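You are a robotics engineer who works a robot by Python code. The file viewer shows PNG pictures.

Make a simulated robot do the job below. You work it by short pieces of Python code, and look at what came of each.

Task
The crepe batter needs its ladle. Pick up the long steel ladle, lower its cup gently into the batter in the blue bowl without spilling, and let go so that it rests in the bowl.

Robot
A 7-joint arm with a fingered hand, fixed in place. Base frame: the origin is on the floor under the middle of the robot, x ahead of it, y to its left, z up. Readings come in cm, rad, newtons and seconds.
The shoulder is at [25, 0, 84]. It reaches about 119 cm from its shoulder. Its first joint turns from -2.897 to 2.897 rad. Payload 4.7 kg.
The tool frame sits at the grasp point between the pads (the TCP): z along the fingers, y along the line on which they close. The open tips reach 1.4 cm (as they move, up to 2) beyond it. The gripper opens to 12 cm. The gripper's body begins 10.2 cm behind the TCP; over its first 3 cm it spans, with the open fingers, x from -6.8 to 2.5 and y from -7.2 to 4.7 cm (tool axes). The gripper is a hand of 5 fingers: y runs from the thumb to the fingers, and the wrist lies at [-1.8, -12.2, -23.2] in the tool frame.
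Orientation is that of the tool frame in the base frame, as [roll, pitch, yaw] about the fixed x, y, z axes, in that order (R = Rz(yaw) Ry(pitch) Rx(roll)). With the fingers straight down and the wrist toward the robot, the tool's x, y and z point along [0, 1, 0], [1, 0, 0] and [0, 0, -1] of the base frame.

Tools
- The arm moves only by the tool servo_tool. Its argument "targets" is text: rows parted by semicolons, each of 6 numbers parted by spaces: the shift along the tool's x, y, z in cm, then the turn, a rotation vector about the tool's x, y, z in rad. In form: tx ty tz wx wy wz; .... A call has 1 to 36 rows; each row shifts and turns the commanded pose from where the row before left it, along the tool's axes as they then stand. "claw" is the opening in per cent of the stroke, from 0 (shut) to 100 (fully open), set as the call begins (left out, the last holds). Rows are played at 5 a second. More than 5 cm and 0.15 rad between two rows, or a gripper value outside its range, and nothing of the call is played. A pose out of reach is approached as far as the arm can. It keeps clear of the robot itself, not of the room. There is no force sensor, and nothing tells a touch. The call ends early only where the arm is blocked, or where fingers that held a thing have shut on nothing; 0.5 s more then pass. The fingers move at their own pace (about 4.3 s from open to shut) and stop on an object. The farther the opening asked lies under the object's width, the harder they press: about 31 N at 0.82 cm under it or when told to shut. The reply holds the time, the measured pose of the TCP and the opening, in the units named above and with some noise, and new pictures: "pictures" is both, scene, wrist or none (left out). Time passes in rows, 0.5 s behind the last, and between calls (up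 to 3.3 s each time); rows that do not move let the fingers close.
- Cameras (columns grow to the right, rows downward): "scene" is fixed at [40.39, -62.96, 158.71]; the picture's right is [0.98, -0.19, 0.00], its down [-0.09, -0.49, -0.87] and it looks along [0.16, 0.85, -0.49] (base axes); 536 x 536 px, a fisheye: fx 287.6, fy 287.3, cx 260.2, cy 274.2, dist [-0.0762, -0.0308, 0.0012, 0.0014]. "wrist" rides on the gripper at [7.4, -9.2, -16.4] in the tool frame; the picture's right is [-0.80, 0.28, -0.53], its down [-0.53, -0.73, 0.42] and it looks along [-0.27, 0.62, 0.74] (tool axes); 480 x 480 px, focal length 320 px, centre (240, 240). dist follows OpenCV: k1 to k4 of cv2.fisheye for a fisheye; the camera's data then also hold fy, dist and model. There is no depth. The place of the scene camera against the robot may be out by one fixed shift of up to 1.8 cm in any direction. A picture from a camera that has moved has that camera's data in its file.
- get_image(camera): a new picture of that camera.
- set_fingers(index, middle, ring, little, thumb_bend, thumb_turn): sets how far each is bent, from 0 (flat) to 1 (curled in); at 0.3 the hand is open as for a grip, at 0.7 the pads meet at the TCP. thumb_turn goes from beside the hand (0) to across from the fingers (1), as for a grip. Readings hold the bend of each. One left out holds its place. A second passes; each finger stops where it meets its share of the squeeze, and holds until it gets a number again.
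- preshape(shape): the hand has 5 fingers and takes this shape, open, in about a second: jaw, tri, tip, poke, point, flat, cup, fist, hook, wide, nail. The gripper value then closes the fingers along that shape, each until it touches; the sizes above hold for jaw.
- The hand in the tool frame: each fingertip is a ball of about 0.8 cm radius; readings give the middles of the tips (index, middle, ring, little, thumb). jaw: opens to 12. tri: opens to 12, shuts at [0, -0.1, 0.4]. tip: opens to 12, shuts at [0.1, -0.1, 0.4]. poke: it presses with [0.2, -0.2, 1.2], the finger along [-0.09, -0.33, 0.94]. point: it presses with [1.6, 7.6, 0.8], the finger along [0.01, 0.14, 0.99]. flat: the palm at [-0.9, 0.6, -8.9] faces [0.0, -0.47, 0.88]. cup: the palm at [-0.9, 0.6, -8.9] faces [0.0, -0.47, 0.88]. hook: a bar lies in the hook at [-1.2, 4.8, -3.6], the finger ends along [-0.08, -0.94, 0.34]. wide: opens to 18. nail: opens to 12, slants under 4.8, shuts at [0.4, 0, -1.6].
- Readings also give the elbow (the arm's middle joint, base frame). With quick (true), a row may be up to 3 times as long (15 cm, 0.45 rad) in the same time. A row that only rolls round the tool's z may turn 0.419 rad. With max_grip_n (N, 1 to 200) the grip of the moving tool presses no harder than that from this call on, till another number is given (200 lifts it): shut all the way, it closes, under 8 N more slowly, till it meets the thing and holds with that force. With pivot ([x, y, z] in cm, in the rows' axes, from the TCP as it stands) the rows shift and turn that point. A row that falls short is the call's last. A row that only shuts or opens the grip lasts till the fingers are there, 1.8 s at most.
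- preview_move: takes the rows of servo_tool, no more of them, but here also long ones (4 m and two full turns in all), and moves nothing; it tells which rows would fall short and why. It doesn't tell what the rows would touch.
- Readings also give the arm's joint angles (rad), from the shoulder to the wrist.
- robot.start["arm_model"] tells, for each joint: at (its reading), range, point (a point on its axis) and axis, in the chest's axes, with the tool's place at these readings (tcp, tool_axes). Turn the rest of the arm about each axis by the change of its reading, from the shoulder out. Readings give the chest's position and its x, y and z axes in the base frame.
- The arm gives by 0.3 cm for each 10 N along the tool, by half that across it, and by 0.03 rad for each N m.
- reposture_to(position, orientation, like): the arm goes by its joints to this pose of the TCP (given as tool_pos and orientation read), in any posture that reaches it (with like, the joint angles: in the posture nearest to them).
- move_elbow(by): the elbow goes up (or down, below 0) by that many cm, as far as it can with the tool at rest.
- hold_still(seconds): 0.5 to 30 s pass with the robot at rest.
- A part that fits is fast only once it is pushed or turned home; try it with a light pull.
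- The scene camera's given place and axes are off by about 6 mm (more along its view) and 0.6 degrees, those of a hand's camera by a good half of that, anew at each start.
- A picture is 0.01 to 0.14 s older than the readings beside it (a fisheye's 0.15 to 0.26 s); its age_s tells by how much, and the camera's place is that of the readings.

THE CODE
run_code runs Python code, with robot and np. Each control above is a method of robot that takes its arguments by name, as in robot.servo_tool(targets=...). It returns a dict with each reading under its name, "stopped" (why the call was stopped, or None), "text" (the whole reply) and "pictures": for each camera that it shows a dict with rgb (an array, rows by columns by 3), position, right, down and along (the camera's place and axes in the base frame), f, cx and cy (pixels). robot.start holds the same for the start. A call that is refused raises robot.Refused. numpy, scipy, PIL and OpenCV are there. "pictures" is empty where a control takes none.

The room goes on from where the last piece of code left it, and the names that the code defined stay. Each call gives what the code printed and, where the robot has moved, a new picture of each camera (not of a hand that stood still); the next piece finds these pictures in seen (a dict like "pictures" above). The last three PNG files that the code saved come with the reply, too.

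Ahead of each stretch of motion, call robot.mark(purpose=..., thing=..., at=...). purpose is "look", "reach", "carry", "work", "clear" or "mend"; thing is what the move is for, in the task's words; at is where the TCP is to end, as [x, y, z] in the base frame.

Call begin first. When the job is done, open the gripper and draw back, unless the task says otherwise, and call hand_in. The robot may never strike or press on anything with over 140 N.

Request:
begin()

```text
The code runs in /workdir/runs/start0.
time_s: 0.0
tool_pos: [15.06, 49.01, 122.18]
orientation: [-3.141, 0.0, 1.574]
gripper_width: 11.99
shape: jaw
bend: [0.3, 0.3, 0.3, 0.3, 0.3, 0.97]
fingertips: [[0.74, 6.88, 0.42], [-1.31, 6.75, 0.5], [-3.33, 6.91, 0.05], [-5.13, 6.75, -2.16], [-0.05, -6.83, 0.34]]
joint angles: [-2.011, 0.169, -0.066, 1.246, -0.646, 2.011, 1.792]
elbow: [20.34, 9.9, 132.04]
chest position: [24.99, -0.07, 83.87]
chest axes: [[1.0, 0.0004, -0.0001], [-0.0004, 1.0, -0.0001], [0.0001, 0.0001, 1.0]]
at 0 s; pictures: scene, wrist
```

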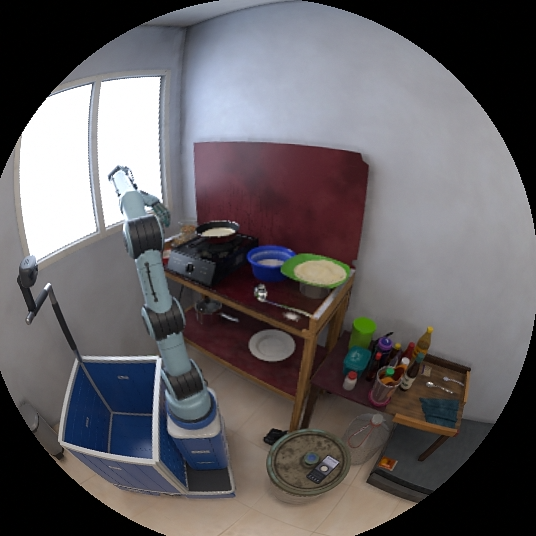

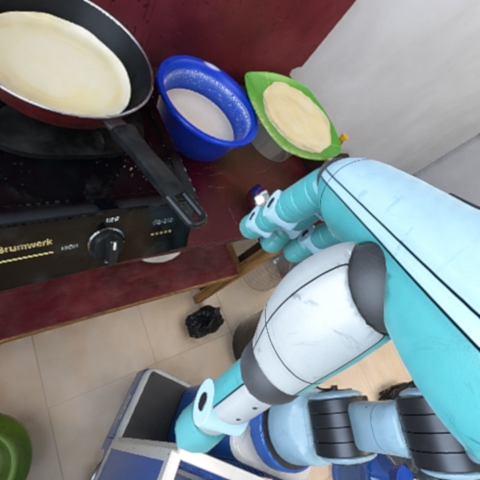

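```python
import cv2
from PIL import Image
s=robot.start
print(s.keys())
print(s['arm_model'])
for k,p in s['pictures'].items():
    print(k,{a:b for a,b in p.items() if a!='rgb'})
sc=s['pictures']['scene']; wr=s['pictures']['wrist']
def crop(p,x0,y0,x1,y1,sca,name):
    im=Image.fromarray(p['rgb'] if isinstance(p,dict) else p).crop((x0,y0,x1,y1)).resize(((x1-x0)*sca,(y1-y0)*sca),Image.BICUBIC)
    im.save(name)
crop(sc,230,230,360,340,8,'a.png')
crop(wr,130,40,360,260,4,'b.png')
```

```text
dict_keys(['stopped', 'text', 'time_s', 'tool_pos', 'orientation', 'gripper_width', 'shape', 'bend', 'fingertips', 'joint angles', 'elbow', 'chest position', 'chest axes', 'pictures', 'arm_model'])
{'at': [-2.01114, 0.16982, -0.06632, 1.24547, -0.6463, 2.00992, 1.7928], 'range': [[-2.86234, 2.86234], [-1.46608, 2.05949], [-0.45379, 1.65806], [0.03491, 2.56563], [-2.86234, 2.86234], [-2.00713, 2.00713], [-3.00197, 3.00197]], 'point': [[0.0, -0.01, -15.99], [0.0, -0.01, 0.01], [-1.76, 3.71, 24.04], [-4.64, 9.81, 47.85], [-9.99, 21.18, 55.04], [-22.22, 47.12, 61.51], [-18.0, 47.13, 55.93]], 'axis': [[0.0001, 0.0001, -1.0], [-0.9046, -0.4262, -0.0001], [-0.9046, -0.4262, -0.0001], [-0.9046, -0.4262, -0.0001], [-0.4158, 0.8824, 0.2201], [-0.7787, -0.2203, -0.5875], [0.6021, 0.001, -0.7984]], 'slides': [False, False, False, False, False, False, False], 'tcp': [-9.97, 48.93, 38.29], 'tool_axes': [[-0.0007, 1.0, 0.0007], [1.0, 0.0007, 0.0004], [0.0004, 0.0007, -1.0]]}
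scene {'position': array([ 40.39, -62.96, 158.71]), 'right': array([ 0.9826, -0.1857,  0.    ]), 'down': array([-0.0917, -0.4852, -0.8696]), 'along': array([ 0.1615,  0.8544, -0.4938]), 'f': 287.6, 'cx': 260.2, 'cy': 274.2, 'fy': 287.3, 'dist': array([-0.0762, -0.0308,  0.0012,  0.0014]), 'model': 'fisheye', 'age_s': 0.224}
wrist {'position': array([  5.77,  56.36, 138.48]), 'right': array([ 0.2804, -0.803 ,  0.526 ]), 'down': array([-0.731 , -0.5337, -0.4252]), 'along': array([ 0.6221, -0.2653, -0.7366]), 'f': 320.3, 'cx': 240.0, 'cy': 240.0, 'age_s': 0.032}
at 0 s; pictures: a.png, b.png
```

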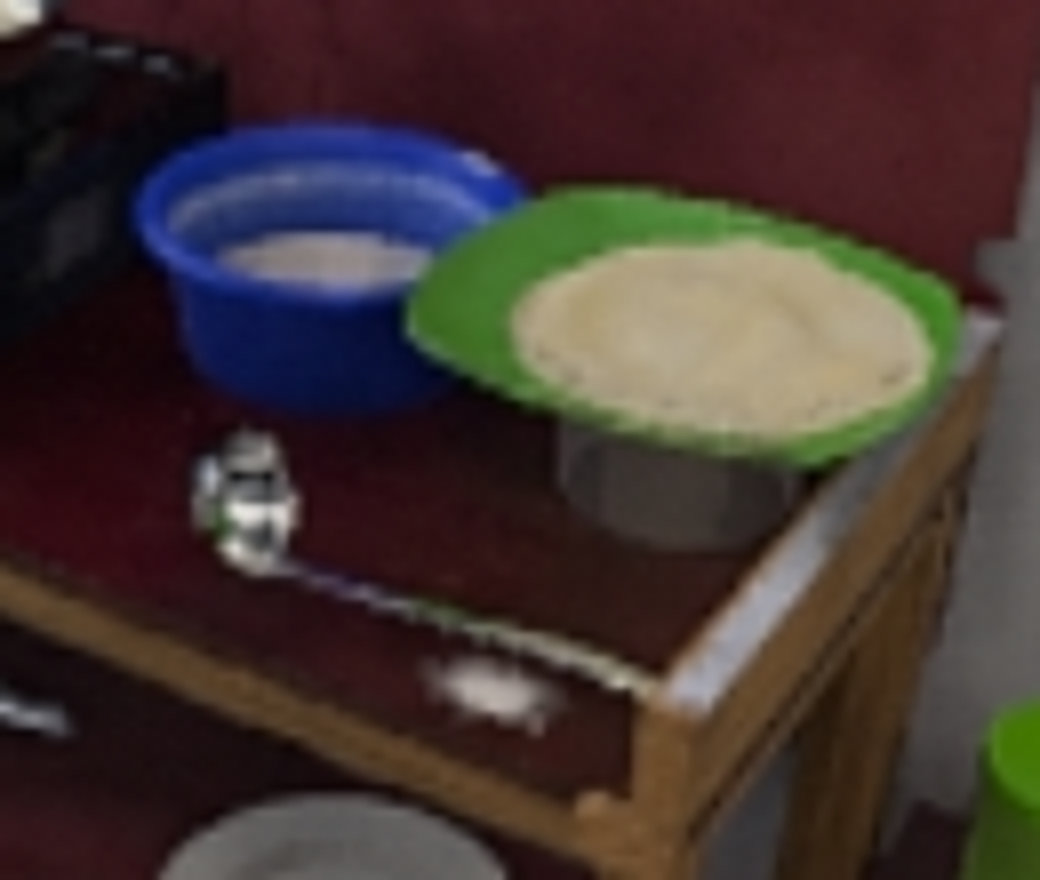

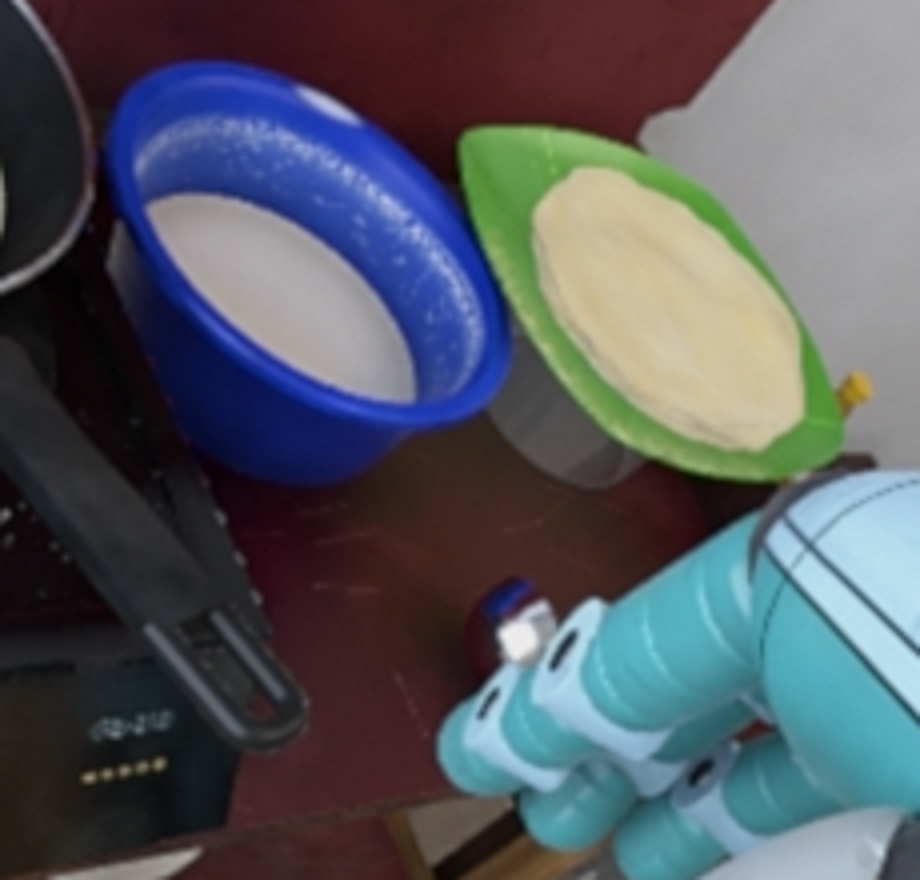

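```python
from scipy.spatial.transform import Rotation as Rot
from scipy.optimize import least_squares
def camR(p): return np.array([p['right'],p['down'],p['along']],float)
def proj(p,P):
    P=np.atleast_2d(np.array(P,float)); c=(P-p['position'])@camR(p).T
    if p.get('model')=='fisheye':
        r=np.hypot(c[:,0],c[:,1]); th=np.arctan2(r,c[:,2]); k=p['dist']
        td=th*(1+k[0]*th**2+k[1]*th**4+k[2]*th**6+k[3]*th**8)
        return np.c_[p['cx']+p['f']*td*c[:,0]/r, p['cy']+p['fy']*td*c[:,1]/r]
    return np.c_[p['cx']+p['f']*c[:,0]/c[:,2], p['cy']+p['f']*c[:,1]/c[:,2]]
def ray(p,u,v):
    if p.get('model')=='fisheye':
        x=(u-p['cx'])/p['f']; y=(v-p['cy'])/p['fy']; td=np.hypot(x,y); k=p['dist']; th=td
        for _ in range(40): th=td/(1+k[0]*th**2+k[1]*th**4+k[2]*th**6+k[3]*th**8)
        d=np.array([np.sin(th)*x/td,np.sin(th)*y/td,np.cos(th)])
    else: d=np.array([(u-p['cx'])/p['f'],(v-p['cy'])/p['f'],1])
    d=camR(p).T@d; return d/np.linalg.norm(d)
def onz(p,u,v,z):
    d=ray(p,u,v); return p['position']+d*(z-p['position'][2])/d[2]
def tri(obs):
    A=np.zeros((3,3));b=np.zeros(3)
    for p,u,v in obs:
        d=ray(p,u,v);M=np.eye(3)-np.outer(d,d);A+=M;b+=M@p['position']
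    X=np.linalg.solve(A,b)
    return X,[ (proj(p,X)[0]-[u,v]).round(1) for p,u,v in obs]
def avg(cam,n=6):
    ps=[robot.get_image(camera=cam)['pictures'][cam] for _ in range(n)]
    p=dict(ps[-1]); p['rgb']=np.mean([q['rgb'].astype(float) for q in ps],0).round().astype(np.uint8)
    for k in ['position','right','down','along']: p[k]=np.mean([q[k] for q in ps],0)
    return p
sc=avg('scene');wr=avg('wrist')
np.set_printoptions(precision=2,suppress=True)
A=lambda x,y:(230+x/8-.5,230+y/8-.5)
B=lambda x,y:(130+x/4-.5,40+y/4-.5)
rimS=[A(*q) for q in [(133,212),(160,163),(230,130),(320,120),(420,132),(490,158),(525,190),(160,262),(240,296),(330,308),(400,305)]]
rimW=[B(*q) for q in [(105,160),(125,95),(200,60),(300,82),(400,145),(470,230),(510,340),(490,400),(420,428),(330,412),(240,360),(170,290),(125,220)]]
def fitc(obs,x0):
    def res(x):
        return [np.linalg.norm(onz(p,u,v,x[2])[:2]-x[:2])-x[3] for p,pts in obs for u,v in pts]
    r=least_squares(res,x0); return r.x,np.array(r.fun)
print(fitc([(sc,rimS),(wr,rimW)],[60,55,95,12]))
print('cup',tri([(sc,*A(245,497)),(wr,*B(512,635))]))
print('crepe',tri([(sc,*A(722,340)),(wr,*B(668,308))]))
crop(sc,240,270,330,330,12,'a.png')
crop(sc,140,190,380,430,4,'b.png')
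```

```text
(array([68.55, 59.42, 97.89, 12.4 ]), array([-0.64, -0.16,  0.72,  0.93,  0.74,  0.59,  0.28, -0.18,  0.12,
        0.38,  0.56, -0.35, -0.74, -0.62, -0.43, -0.34, -0.83, -0.51,
       -0.12,  0.22,  0.46,  0.31, -0.08, -0.3 ]))
cup (array([59.46, 38.93, 90.98]), [array([-0.3,  0.5]), array([ 0.3, -1. ])])
crepe (array([86.51, 39.33, 97.86]), [array([-0. ,  0.1]), array([ 0.1, -0.1])])
at 0 s; pictures: a.png, b.png
```

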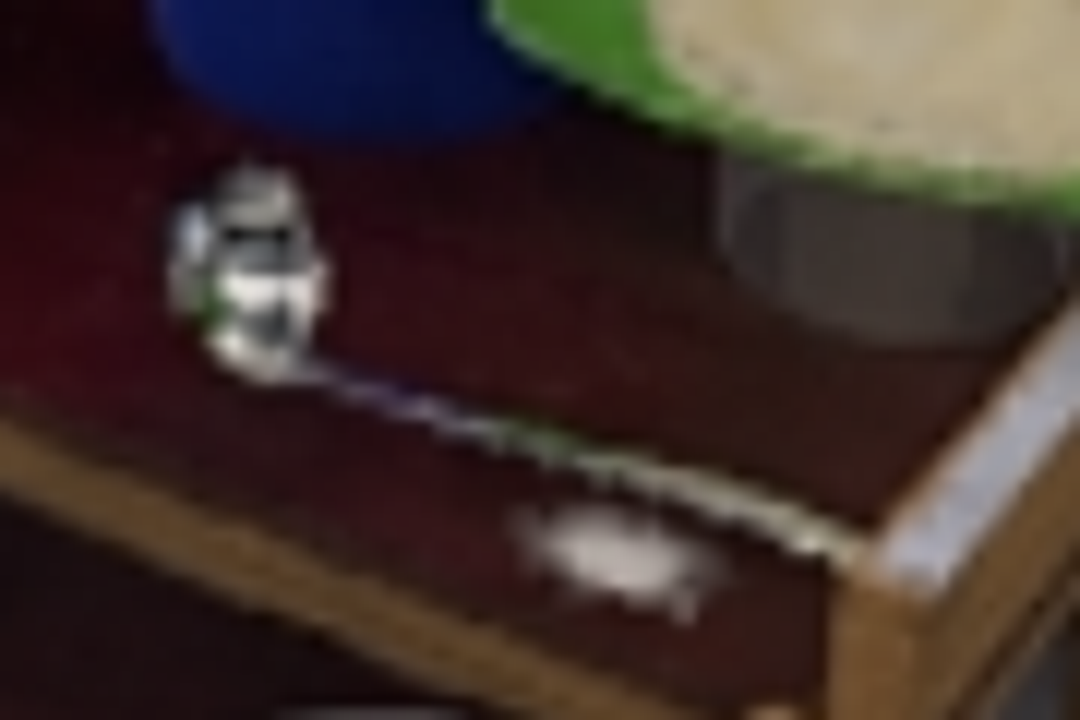

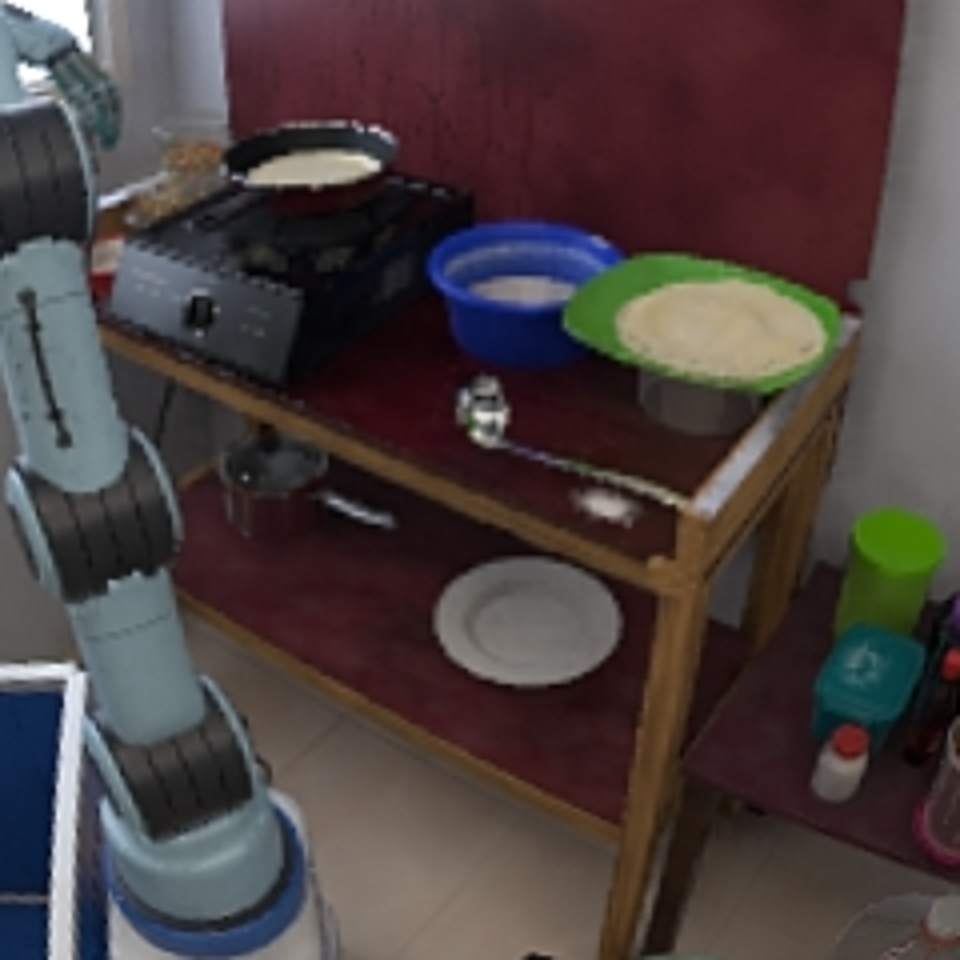

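```python
C=lambda x,y:(240+x/12-.5,270+y/12-.5)
D=lambda x,y:(140+x/4-.5,190+y/4-.5)
for z in (85,86.5,88,90):
    print(z)
    for n,q in dict(root=C(300,368),mid=C(560,452),end=C(860,555),flour=C(620,557),e1=C(0,420),e2=C(680,712),bowlfront=C(400,147),rail=C(910,580),rail2=D(850,322)).items():
        print('  ',n,onz(sc,*q,z))
    print('  wrist edge',onz(wr,*B(235,835),z),onz(wr,*B(460,795),z), 'bowl base',onz(wr,*B(280,482),z))
```

```text
85
   root [62.   40.99 85.  ]
   mid [70.2  33.92 85.  ]
   end [78.99 25.75 85.  ]
   flour [70.65 27.46 85.  ]
   e1 [50.52 39.7  85.  ]
   e2 [70.33 18.93 85.  ]
   bowlfront [69.25 55.94 85.  ]
   rail [80.26 24.   85.  ]
   rail2 [115.64  59.74  85.  ]
  wrist edge [41.61 46.77 85.  ] [52.12 36.23 85.  ] bowl base [64.8  54.02 85.  ]
86.5
   root [61.56 38.87 86.5 ]
   mid [69.59 31.95 86.5 ]
   end [78.21 23.95 86.5 ]
   flour [70.03 25.62 86.5 ]
   e1 [50.32 37.61 86.5 ]
   e2 [69.73 17.27 86.5 ]
   bowlfront [68.66 53.52 86.5 ]
   rail [79.45 22.23 86.5 ]
   rail2 [114.11  57.24  86.5 ]
  wrist edge [40.61 47.04 86.5 ] [50.82 36.79 86.5 ] bowl base [63.14 54.09 86.5 ]
88
   root [61.12 36.76 88.  ]
   mid [68.98 29.98 88.  ]
   end [77.42 22.14 88.  ]
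   flour [69.42 23.78 88.  ]
   e1 [50.11 35.52 88.  ]
   e2 [69.12 15.6  88.  ]
   bowlfront [68.08 51.1  88.  ]
   rail [78.64 20.46 88.  ]
   rail2 [112.58  54.75  88.  ]
  wrist edge [39.6  47.31 88.  ] [49.52 37.35 88.  ] bowl base [61.49 54.15 88.  ]
90
   root [60.54 33.94 90.  ]
   mid [68.17 27.35 90.  ]
   end [76.37 19.74 90.  ]
   flour [68.6  21.32 90.  ]
   e1 [49.83 32.74 90.  ]
   e2 [68.3  13.38 90.  ]
   bowlfront [67.29 47.88 90.  ]
   rail [77.56 18.1  90.  ]
   rail2 [110.54  51.42  90.  ]
  wrist edge [38.26 47.67 90.  ] [47.79 38.11 90.  ] bowl base [59.28 54.24 90.  ]
at 0 s; pictures: none, as the robot has not moved
```

```python
from scipy.spatial.transform import Slerp
U=np.array([1,-1,0])/2**.5; V=np.array([1,1,0])/2**.5; Z=np.array([0,0,1.])
T=np.array([U,V,Z])
def W(u,v,z): return u*U+v*V+z*Z
def pose(r): return np.array(r['tool_pos'],float),Rot.from_euler('xyz',r['orientation']).as_matrix()
def rows_from(p0,R0,poses):
    out=[]
    for p,R in poses:
        t=R0.T@(p-p0); w=Rot.from_matrix(R0.T@R).as_rotvec()
        out.append(' '.join('%.4f'%a for a in t)+' '+' '.join('%.5f'%a for a in w)); p0,R0=p,R
    return '; '.join(out)
def ease(n):
    t=np.arange(1,n+1)/n; return 0.35*t+0.65*(3*t*t-2*t**3)
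def line(p0,R0,p1,R1,n):
    sl=Slerp([0,1],Rot.from_matrix([R0,R1]))
    return [(p0+(p1-p0)*t,sl(min(t,1)).as_matrix()) for t in ease(n)]
p0,R0=pose(s)
camp=R0.T@(wr['position']-p0); camax=camR(wr)@R0
def vcam(p,R):
    a=camax@R.T
    return dict(position=p+R@camp,right=a[0],down=a[1],along=a[2],f=wr['f'],cx=240,cy=240)
Rg=np.array([-U,V,-Z]).T
print(T@p0)
print('pan centre',T@tri([(sc,*D(312,168)),(wr,45,62)])[0])
for z in (104,108,112): print('pan handle end',T@onz(wr,197,222,z),proj(sc,onz(wr,197,222,z)))
pts=[W(12,70,91),W(16,71,87),W(30,72,87),W(42,72,87),W(33,74,98),W(6.5,90.5,98)]
for q in [(14,60,112),(18,60,110),(20,62,110),(22,62,108),(22,64,108)]:
    print(q,proj(vcam(W(*q),Rg),pts).round().tolist())
print(robot.preview_move(targets=rows_from(p0,R0,line(p0,R0,W(22,64,108),Rg,18)))['text'])
```

```text
[-24.01  45.3  122.18]
pan centre [-25.16  86.96 103.77]
pan handle end [-12.33  59.43 104.  ] [[196.   258.34]]
pan handle end [-15.05  57.64 108.  ] [[187.94 250.14]]
pan handle end [-17.77  55.84 112.  ] [[179.86 241.84]]
(14, 60, 112) [[162.0, 276.0], [180.0, 294.0], [259.0, 333.0], [316.0, 365.0], [326.0, 312.0], [206.0, 129.0]]
(18, 60, 110) [[139.0, 254.0], [160.0, 275.0], [245.0, 317.0], [306.0, 353.0], [314.0, 293.0], [188.0, 101.0]]
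(20, 62, 110) [[115.0, 258.0], [140.0, 280.0], [230.0, 323.0], [294.0, 360.0], [300.0, 299.0], [170.0, 98.0]]
(22, 62, 108) [[103.0, 241.0], [130.0, 266.0], [226.0, 313.0], [293.0, 352.0], [298.0, 286.0], [162.0, 76.0]]
(22, 64, 108) [[92.0, 255.0], [122.0, 280.0], [221.0, 326.0], [291.0, 365.0], [296.0, 300.0], [155.0, 83.0]]
every row is in reach
fingertips at the last pose, as now bent (base frame): [[65.1, 34.8, 107.7], [66.5, 33.4, 107.6], [68.0, 32.1, 108.1], [69.1, 30.7, 110.3], [55.9, 24.7, 107.8]]
at 0 s; pictures: scene, wrist
```

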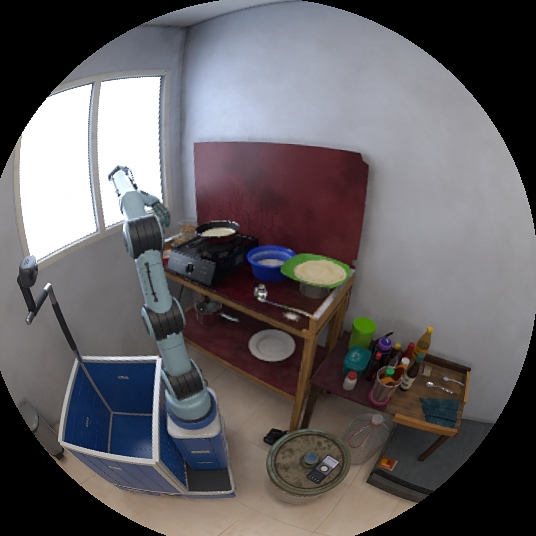

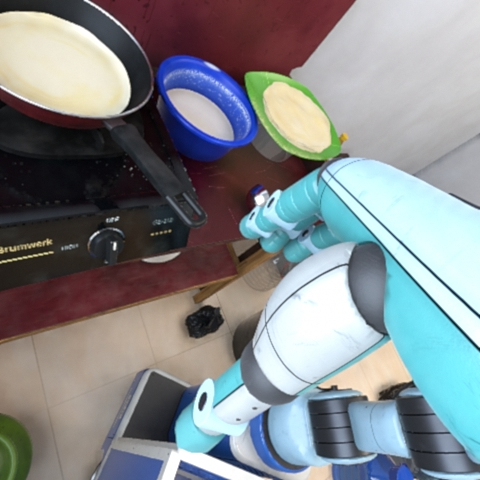

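```python
p1=W(20,62,110)
robot.mark(purpose='reach',thing='long steel ladle',at=p1.tolist())
r=robot.servo_tool(targets=rows_from(p0,R0,line(p0,R0,p1,Rg,17)),pictures='both')
print(r['text']); cmd=(p1,Rg)
w1=avg('wrist',4); s1=avg('scene',4)
crop(w1,0,0,480,480,2,'a.png')
crop(w1,80,220,280,370,5,'b.png')
```

```text
time_s: 4.0
tool_pos: [57.96, 29.52, 110.06]
orientation: [3.141, -0.001, 2.353]
gripper_width: 11.97
shape: jaw
bend: [0.3, 0.3, 0.3, 0.3, 0.3, 0.97]
fingertips: [[0.74, 6.88, 0.42], [-1.31, 6.75, 0.5], [-3.33, 6.91, 0.05], [-5.13, 6.75, -2.16], [-0.05, -6.83, 0.34]]
joint angles: [-0.654, -0.361, 0.084, 1.902, 0.099, 0.878, -0.166]
elbow: [16.16, -6.8, 131.47]
joints allow a turn about the tool's z of: [2.269, -2.269]
chest position: [24.99, -0.09, 83.87]
chest axes: [[1.0, 0.0, -0.0001], [0.0, 1.0, 0.0], [0.0001, 0.0, 1.0]]
at 4 s; pictures: scene, wrist, a.png, b.png
```

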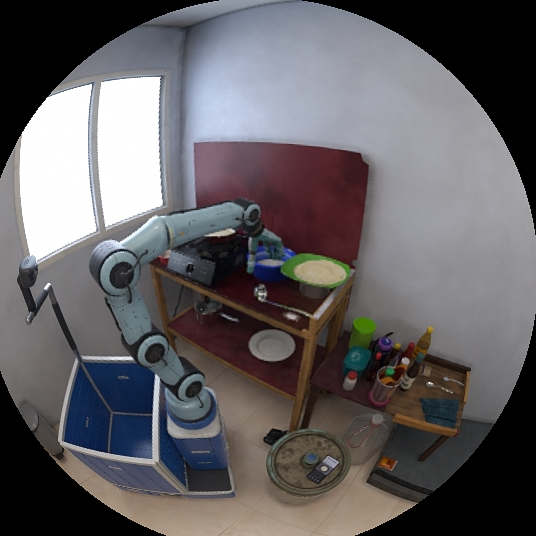

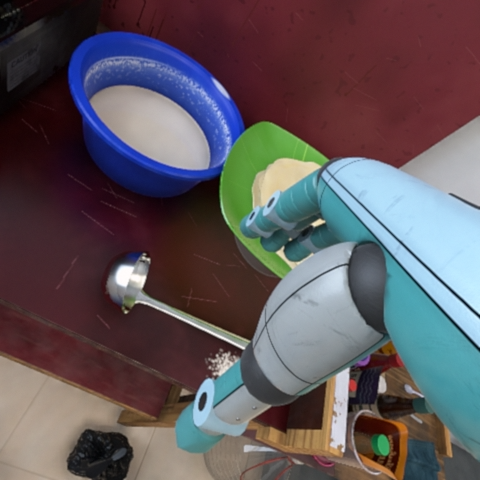

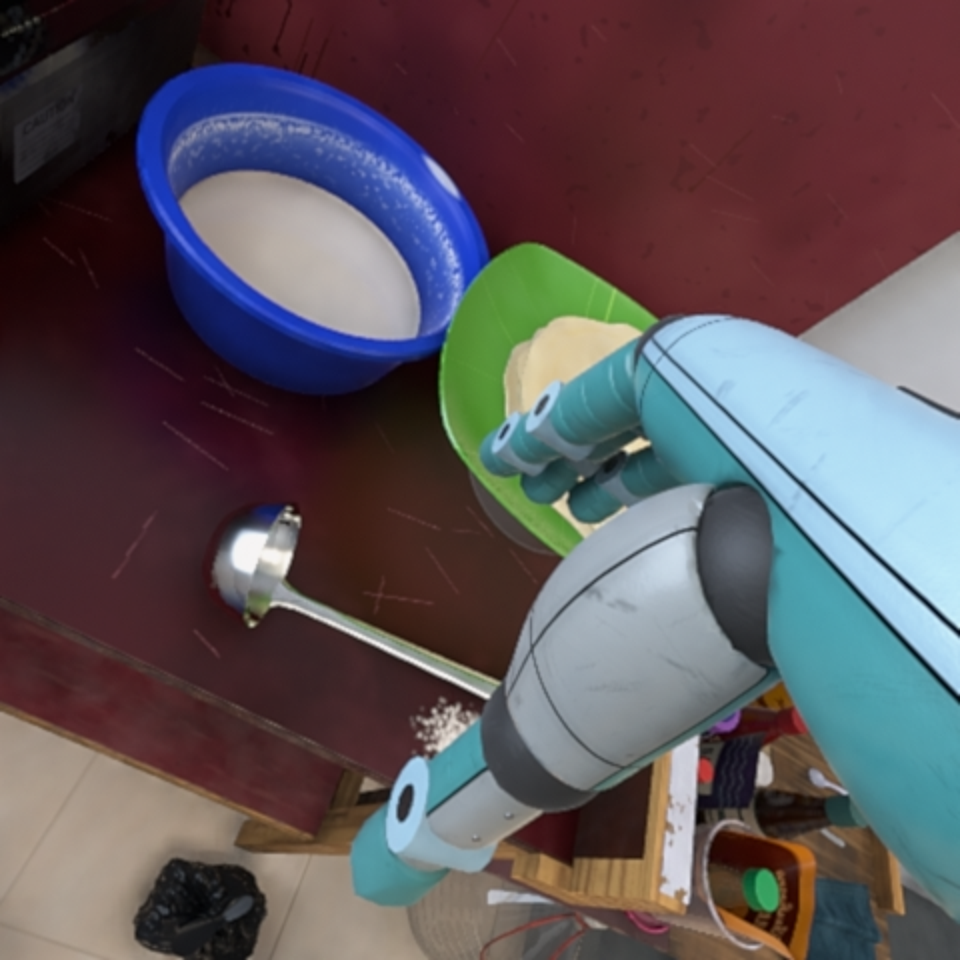

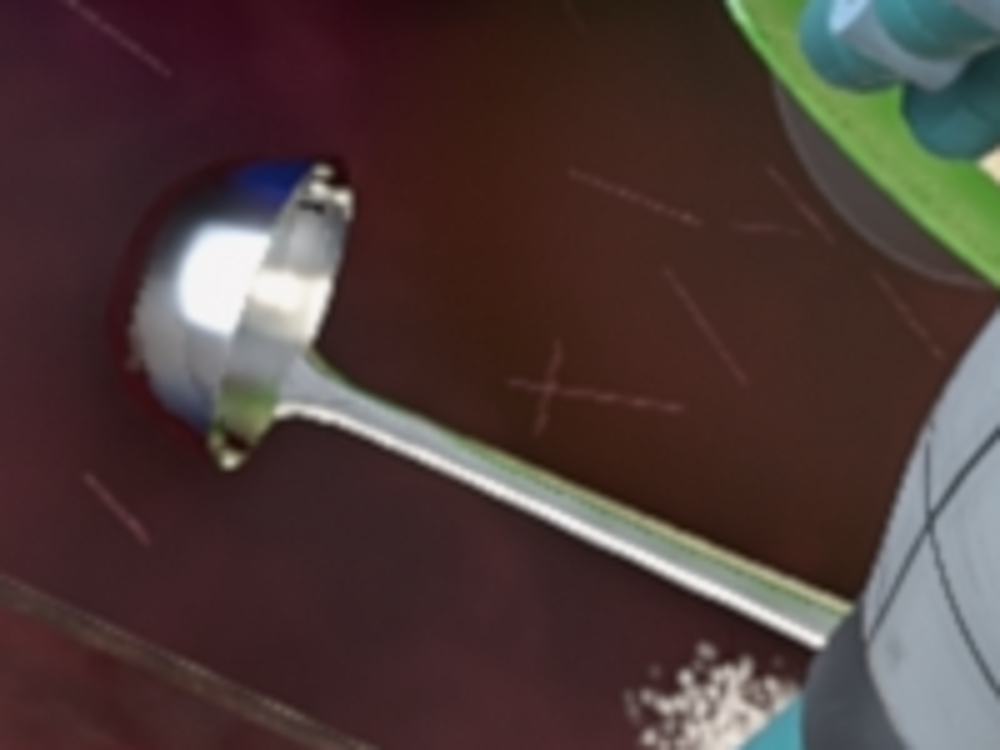

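```python
def ortho(p,z,u0,u1,v0,v1,k=20,gain=1.0,grid=True):
    us=np.arange(u0,u1,1/k); vs=np.arange(v1,v0,-1/k)
    uu,vv=np.meshgrid(us,vs); P=uu.reshape(-1,1)*U+vv.reshape(-1,1)*V+z*Z
    q=proj(p,P).astype(np.float32).reshape(len(vs),len(us),2)
    im=cv2.remap(p['rgb'],q[...,0],q[...,1],cv2.INTER_CUBIC)
    im=np.clip(im.astype(float)*gain,0,255).astype(np.uint8)
    if grid:
        for u in range(int(np.ceil(u0/5)*5),int(u1),5):
            for v in range(int(np.ceil(v0/5)*5),int(v1),5):
                cv2.circle(im,(int((u-u0)*k),int((v1-v)*k)),2,(0,255,255),-1)
            cv2.putText(im,str(u),(int((u-u0)*k),12),0,0.45,(0,255,255))
        for v in range(int(np.ceil(v0/5)*5),int(v1),5): cv2.putText(im,str(v),(0,int((v1-v)*k)),0,0.45,(0,255,255))
    return im
Image.fromarray(ortho(wr,86.5,-5,50,55,90,gain=1.8)).save('a.png')
Image.fromarray(ortho(w1,86.5,-5,50,55,90,gain=1.8)).save('b.png')
Image.fromarray(ortho(sc,86.5,-5,50,55,90,gain=1.5)).save('c.png')
```

```text
at 4 s; pictures: a.png, b.png, c.png
```

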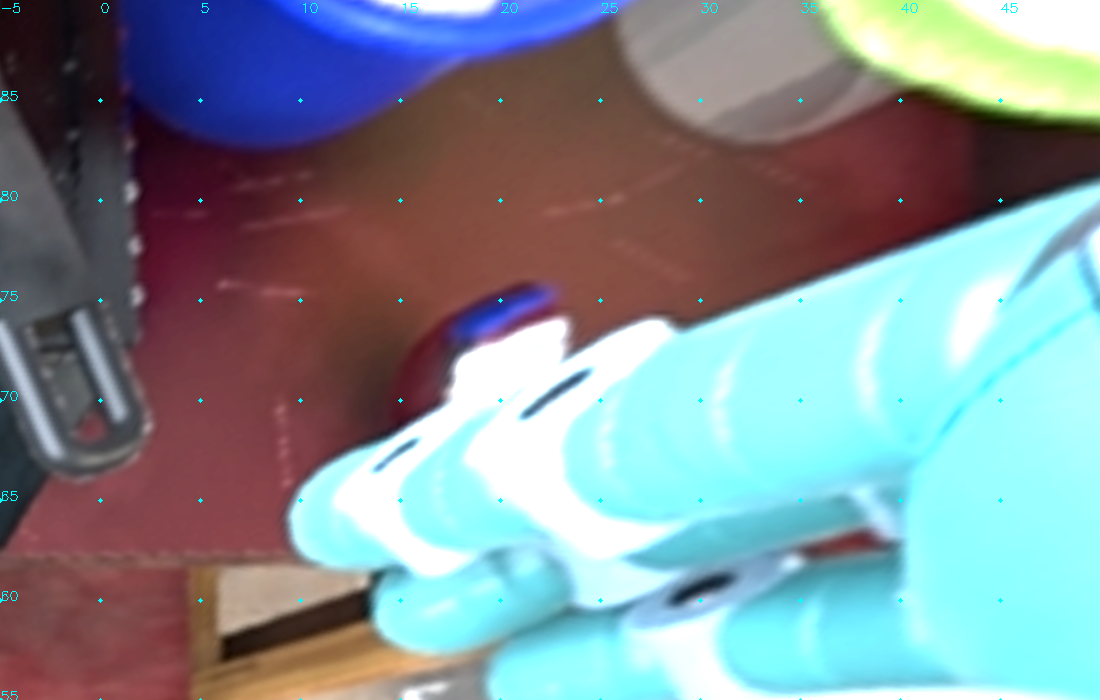

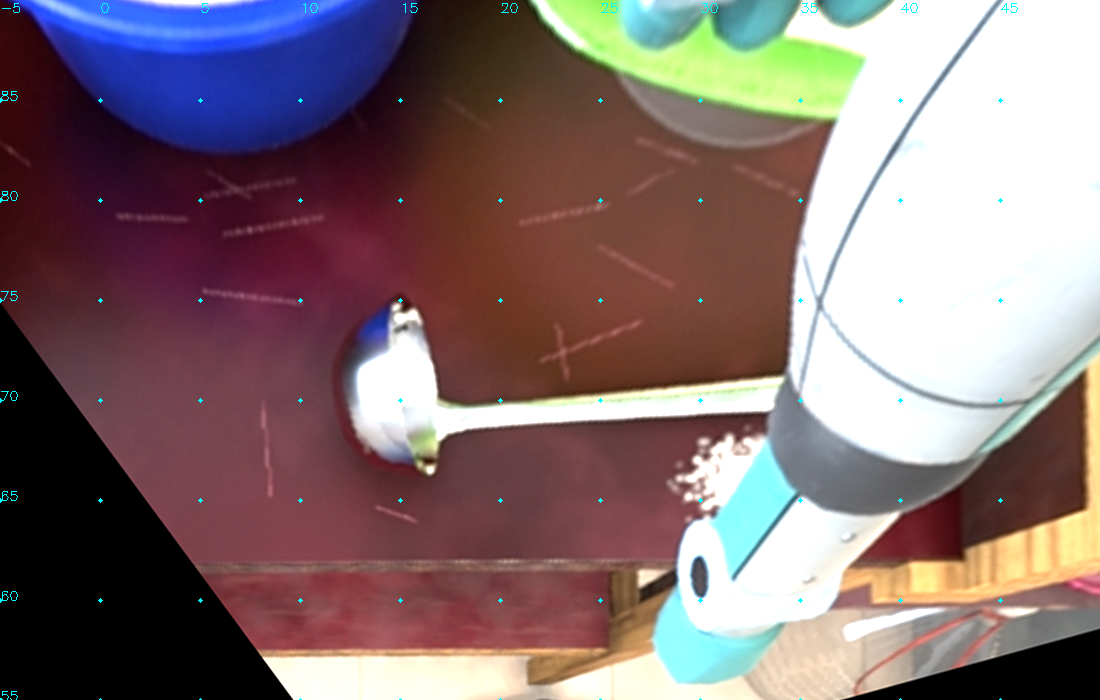

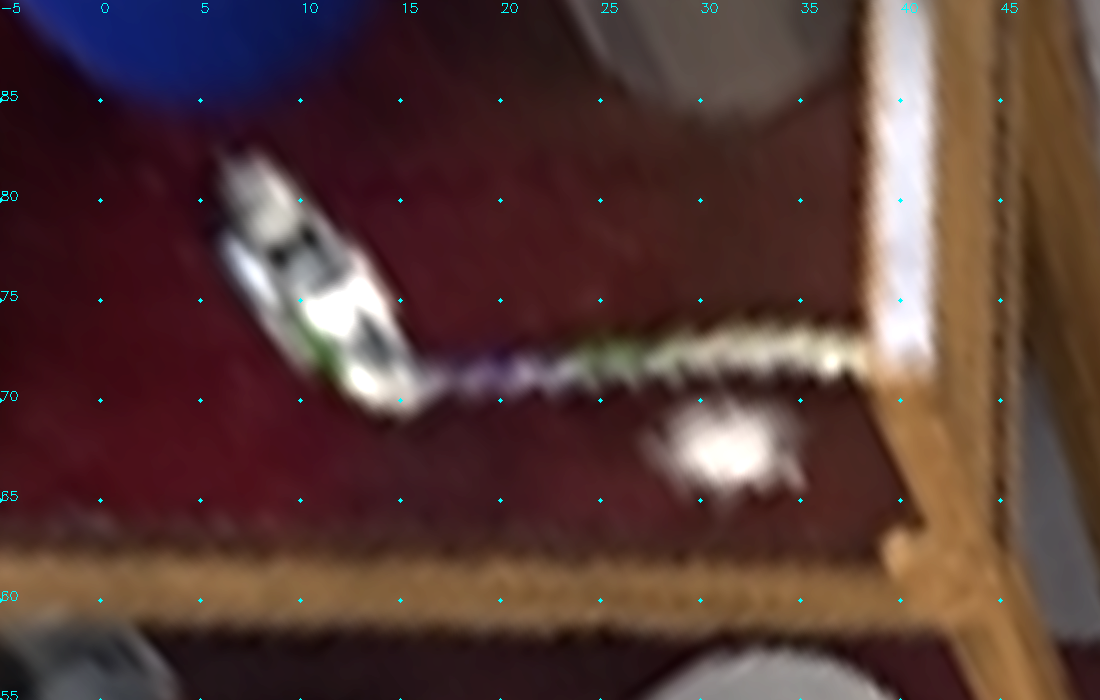

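```python
O=lambda p,x,y,z=86.5:tuple(proj(p,W(-5+x/20,90-y/20,z))[0])
m=[((220,284),(204,291)),((243,228),(223,235)),((346,210),(323,217)),((280,398),(263,401)),((288,487),(270,495)),((545,214),(520,223)),((313,175),(296,180)),((692,278),(674,286))]
for a,b in m:
    X,e=tri([(wr,*O(wr,*a)),(w1,*O(w1,*b))]); print(T@X,e)
def mark(p,P,x0,y0,x1,y1,k,name,rad=None,gain=1):
    im=np.array(Image.fromarray(np.clip(p['rgb']*float(gain),0,255).astype(np.uint8)).crop((x0,y0,x1,y1)).resize(((x1-x0)*k,(y1-y0)*k),Image.BICUBIC))
    for X,q in zip(P,proj(p,P) if len(P) else []):
        c=(int((q[0]+.5-x0)*k),int((q[1]+.5-y0)*k)); cv2.circle(im,c,2,(255,0,0),-1)
        if rad: cv2.circle(im,c,int(k*p['f']*rad/((X-p['position'])@p['along'])),(255,255,0),1)
    Image.fromarray(im).save(name)
pp,RR=pose(r); tips=pp+np.array(r['fingertips'])@RR.T
mark(w1,tips,150,170,400,470,4,'a.png',0.8)
mark(s1,tips,220,190,310,290,10,'b.png',0.8)
crop(w1,55,20,305,290,4,'c.png')
```

```text
[ 5.33 75.16 87.27] [array([0.1, 0.6]), array([ 0.6, -0.9])]
[ 6.3  77.79 87.46] [array([0. , 0.6]), array([ 0.6, -0.8])]
[11.19 78.56 87.63] [array([0. , 0.6]), array([ 0.5, -0.8])]
[ 8.25 69.62 87.36] [array([0. , 0.2]), array([ 0.2, -0.3])]
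[ 8.58 65.11 87.42] [array([0.2, 0.6]), array([ 0.7, -1.2])]
[20.75 78.23 87.75] [array([0. , 0.7]), array([ 0.6, -1. ])]
[ 9.86 80.53 87.33] [array([0. , 0.4]), array([ 0.4, -0.6])]
[28.35 75.34 87.43] [array([0.1, 0.6]), array([ 0.5, -0.9])]
at 4 s; pictures: a.png, b.png, c.png
```

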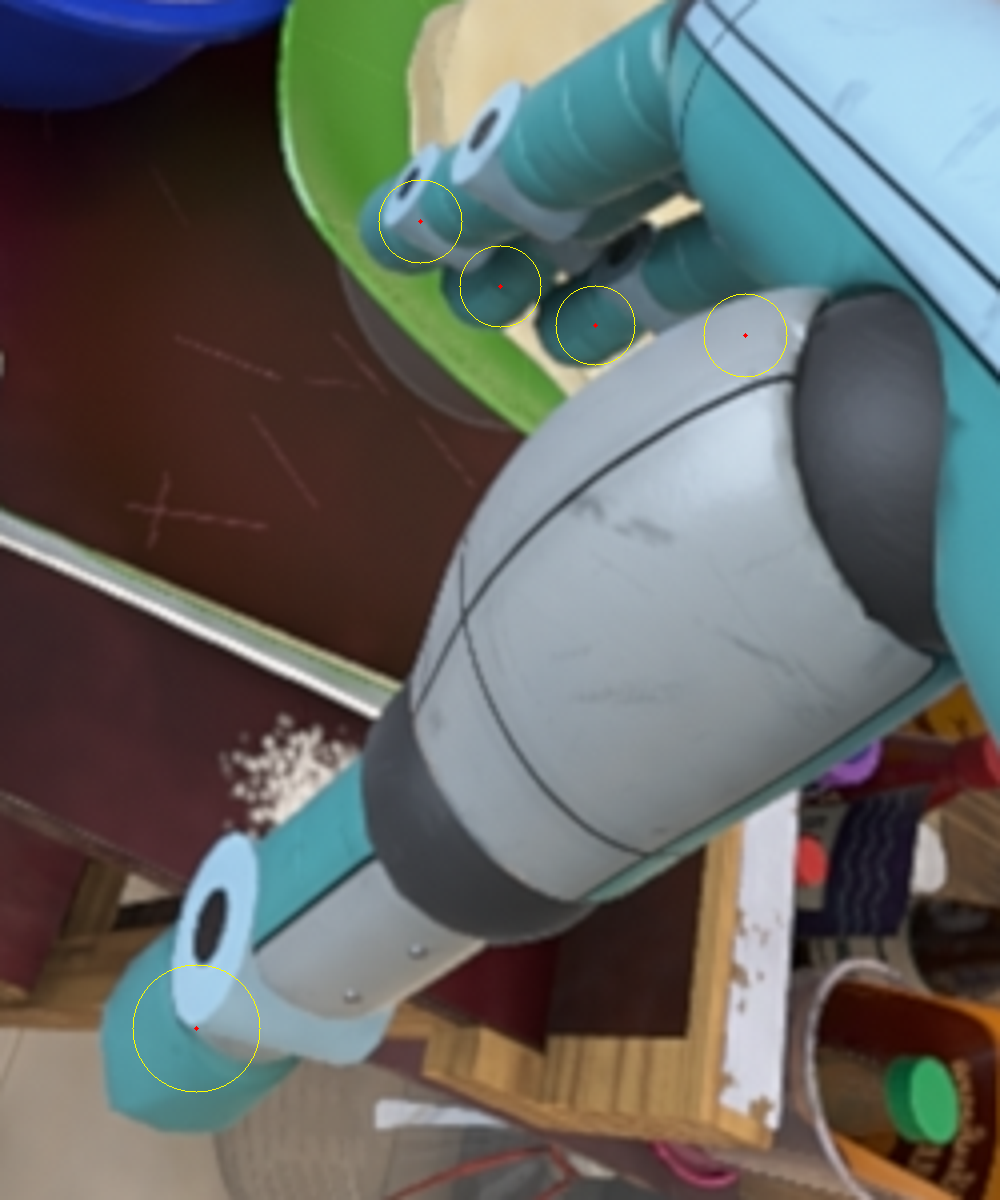

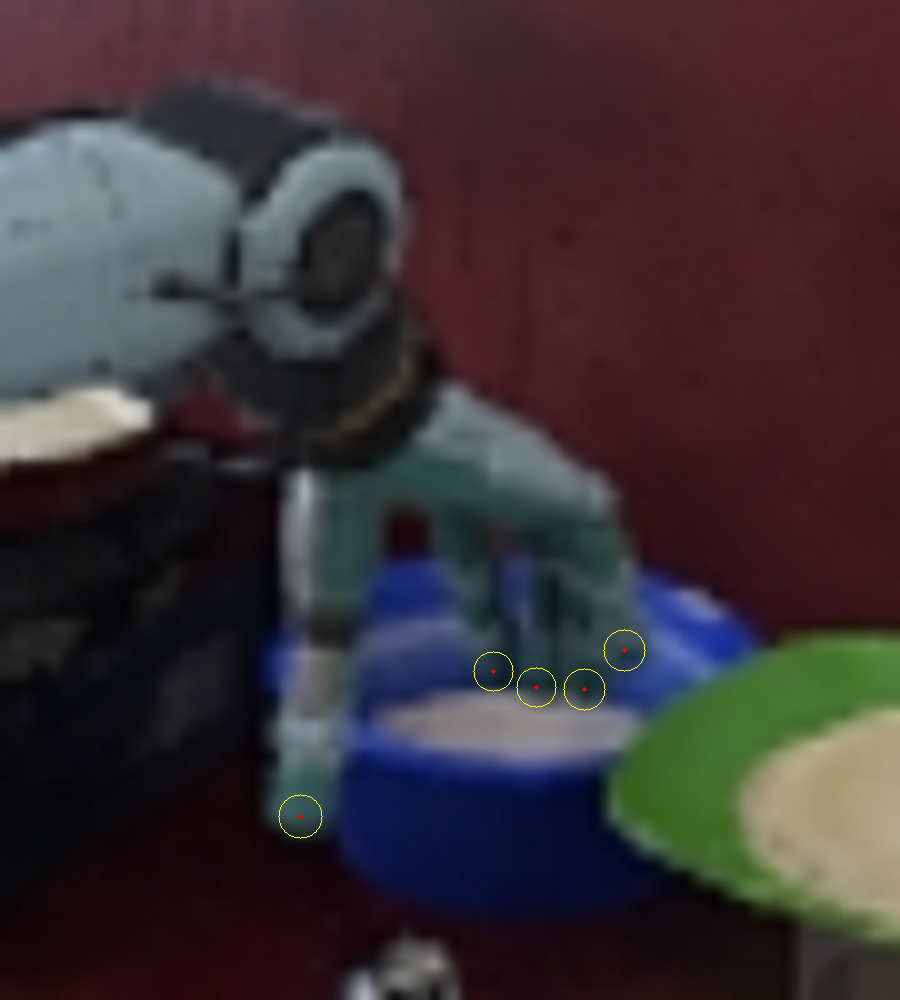

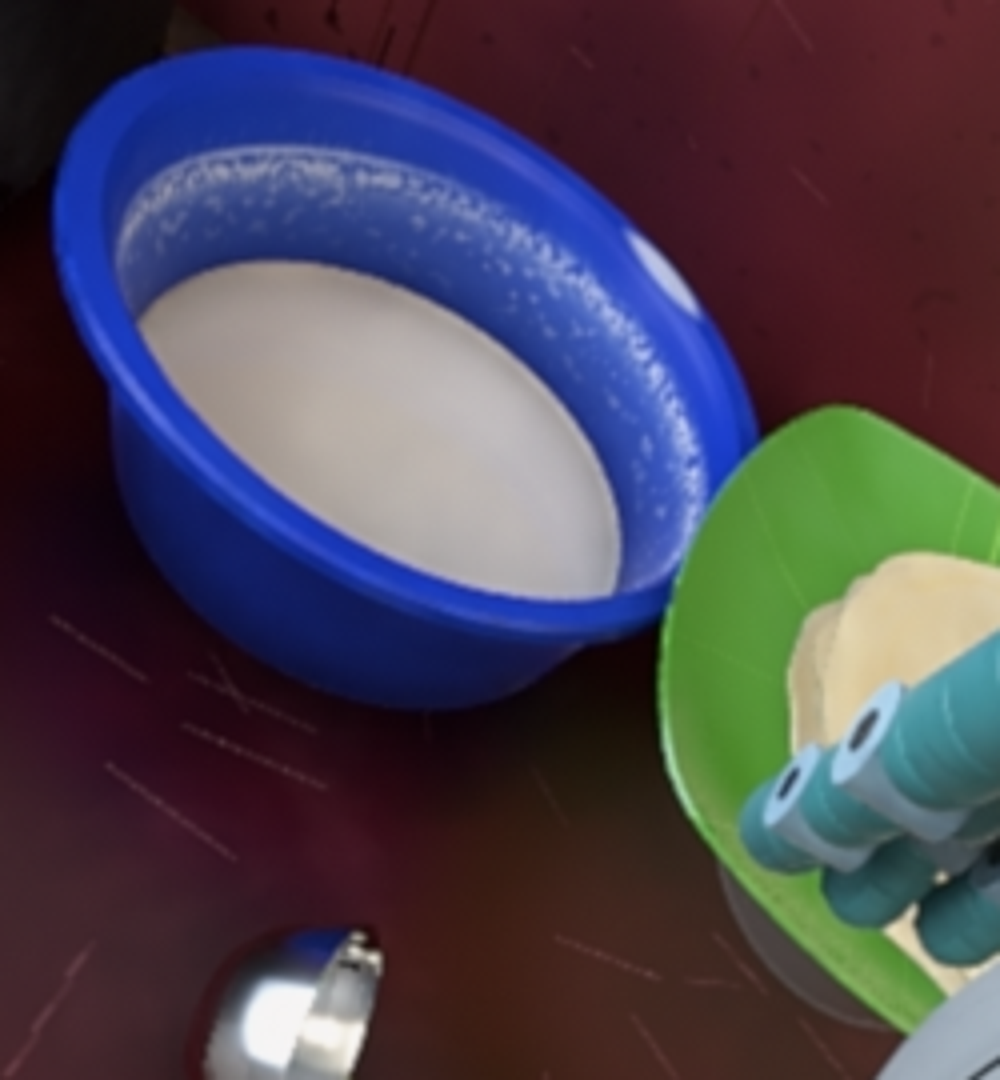

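```python
E=lambda x,y:(55+x/4-.5,20+y/4-.5)
rim1=[E(*q) for q in [(54,210),(78,125),(150,65),(250,45),(380,66),(500,123),(620,215),(710,320),(755,420),(640,630),(540,643),(420,620),(300,560),(190,470),(105,370),(65,285)]]
print('rim',[ (T@np.r_[a[0][:3]],a[0][3],a[1]) for a in [fitc([(w1,rim1),(wr,rimW)],[68,59,98,12])]])
bat1=[E(*q) for q in [(142,318),(190,276),(280,260),(380,282),(480,340),(560,415),(610,495),(620,570)]]
bat0=[B(*q) for q in [(150,205),(200,194),(270,212),(340,258),(390,318),(414,385)]]
print('batter',[ (T@np.r_[a[0][:3]],a[0][3],a[1]) for a in [fitc([(w1,bat1),(wr,bat0)],[68,59,92,9])]])
pl1=[E(*q) for q in [(1000,490),(900,425),(840,405),(770,432),(705,520),(668,610),(658,700),(680,800),(740,885),(820,962),(905,1030)]]
pl0=[B(*q) for q in [(460,145),(462,190),(490,275),(540,360),(610,435),(690,470),(760,481),(825,468),(843,440),(825,370),(780,285),(710,190),(630,145),(540,125),(480,126)]]
pls=[A(*q) for q in [(408,320),(440,265),(520,208),(580,186),(680,192),(800,220),(900,262),(960,300),(950,370),(890,435),(810,466),(700,455),(580,420),(480,380)]]
im=np.full((900,1100,3),255,np.uint8)
for i,z in enumerate((97.5,99,100.5,102)):
    ox,oy=(i%2)*550,(i//2)*450
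    for p,pts,c in ((w1,pl1,(255,0,0)),(wr,pl0,(0,160,0)),(sc,pls,(0,0,255))):
        q=np.array([T@onz(p,*a,z) for a in pts])
        cv2.polylines(im,[np.c_[ox+(q[:,0]-10)*11,oy+(108-q[:,1])*11].astype(np.int32)],False,c,1)
        print(z,q[:,0].min().round(1),q[:,1].min().round(1))
    cv2.putText(im,str(z),(ox+5,oy+20),0,.6,(0,0,0))
    for u in range(10,56,5):
        for v in range(70,106,5): cv2.circle(im,(ox+(u-10)*11,oy+(108-v)*11),1,(0,0,0),-1)
Image.fromarray(im).save('a.png')
Image.fromarray(ortho(w1,98.5,-10,45,65,105)).save('b.png')
Image.fromarray(ortho(wr,98.5,-10,45,65,105)).save('c.png')
```

```text
rim [(array([ 6.7 , 90.34, 97.54]), np.float64(12.262330799503976), array([-0.1 , -0.15, -0.09,  0.09,  0.29,  0.12, -0.12, -0.1 , -0.17,
       -0.05,  0.23,  0.4 ,  0.3 ,  0.1 ,  0.08, -0.01, -0.1 , -0.25,
        0.11,  0.36,  0.36, -0.36, -0.43, -0.27, -0.07,  0.16,  0.08,
       -0.18, -0.23]))]
batter [(array([ 6.62, 90.21, 90.98]), np.float64(9.426171195527898), array([-0.07,  0.06,  0.08, -0.07, -0.46, -0.42, -0.05,  0.11,  0.08,
        0.29,  0.34,  0.21, -0.01, -0.09]))]
97.5 17.0 75.5
97.5 18.2 75.5
97.5 15.5 77.4
99 16.7 74.3
99 16.2 74.3
99 16.9 75.1
100.5 16.5 73.1
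100.5 14.2 73.2
100.5 18.4 72.9
102 16.3 71.9
102 12.3 72.0
102 19.8 70.6
at 4 s; pictures: a.png, b.png, c.png
```

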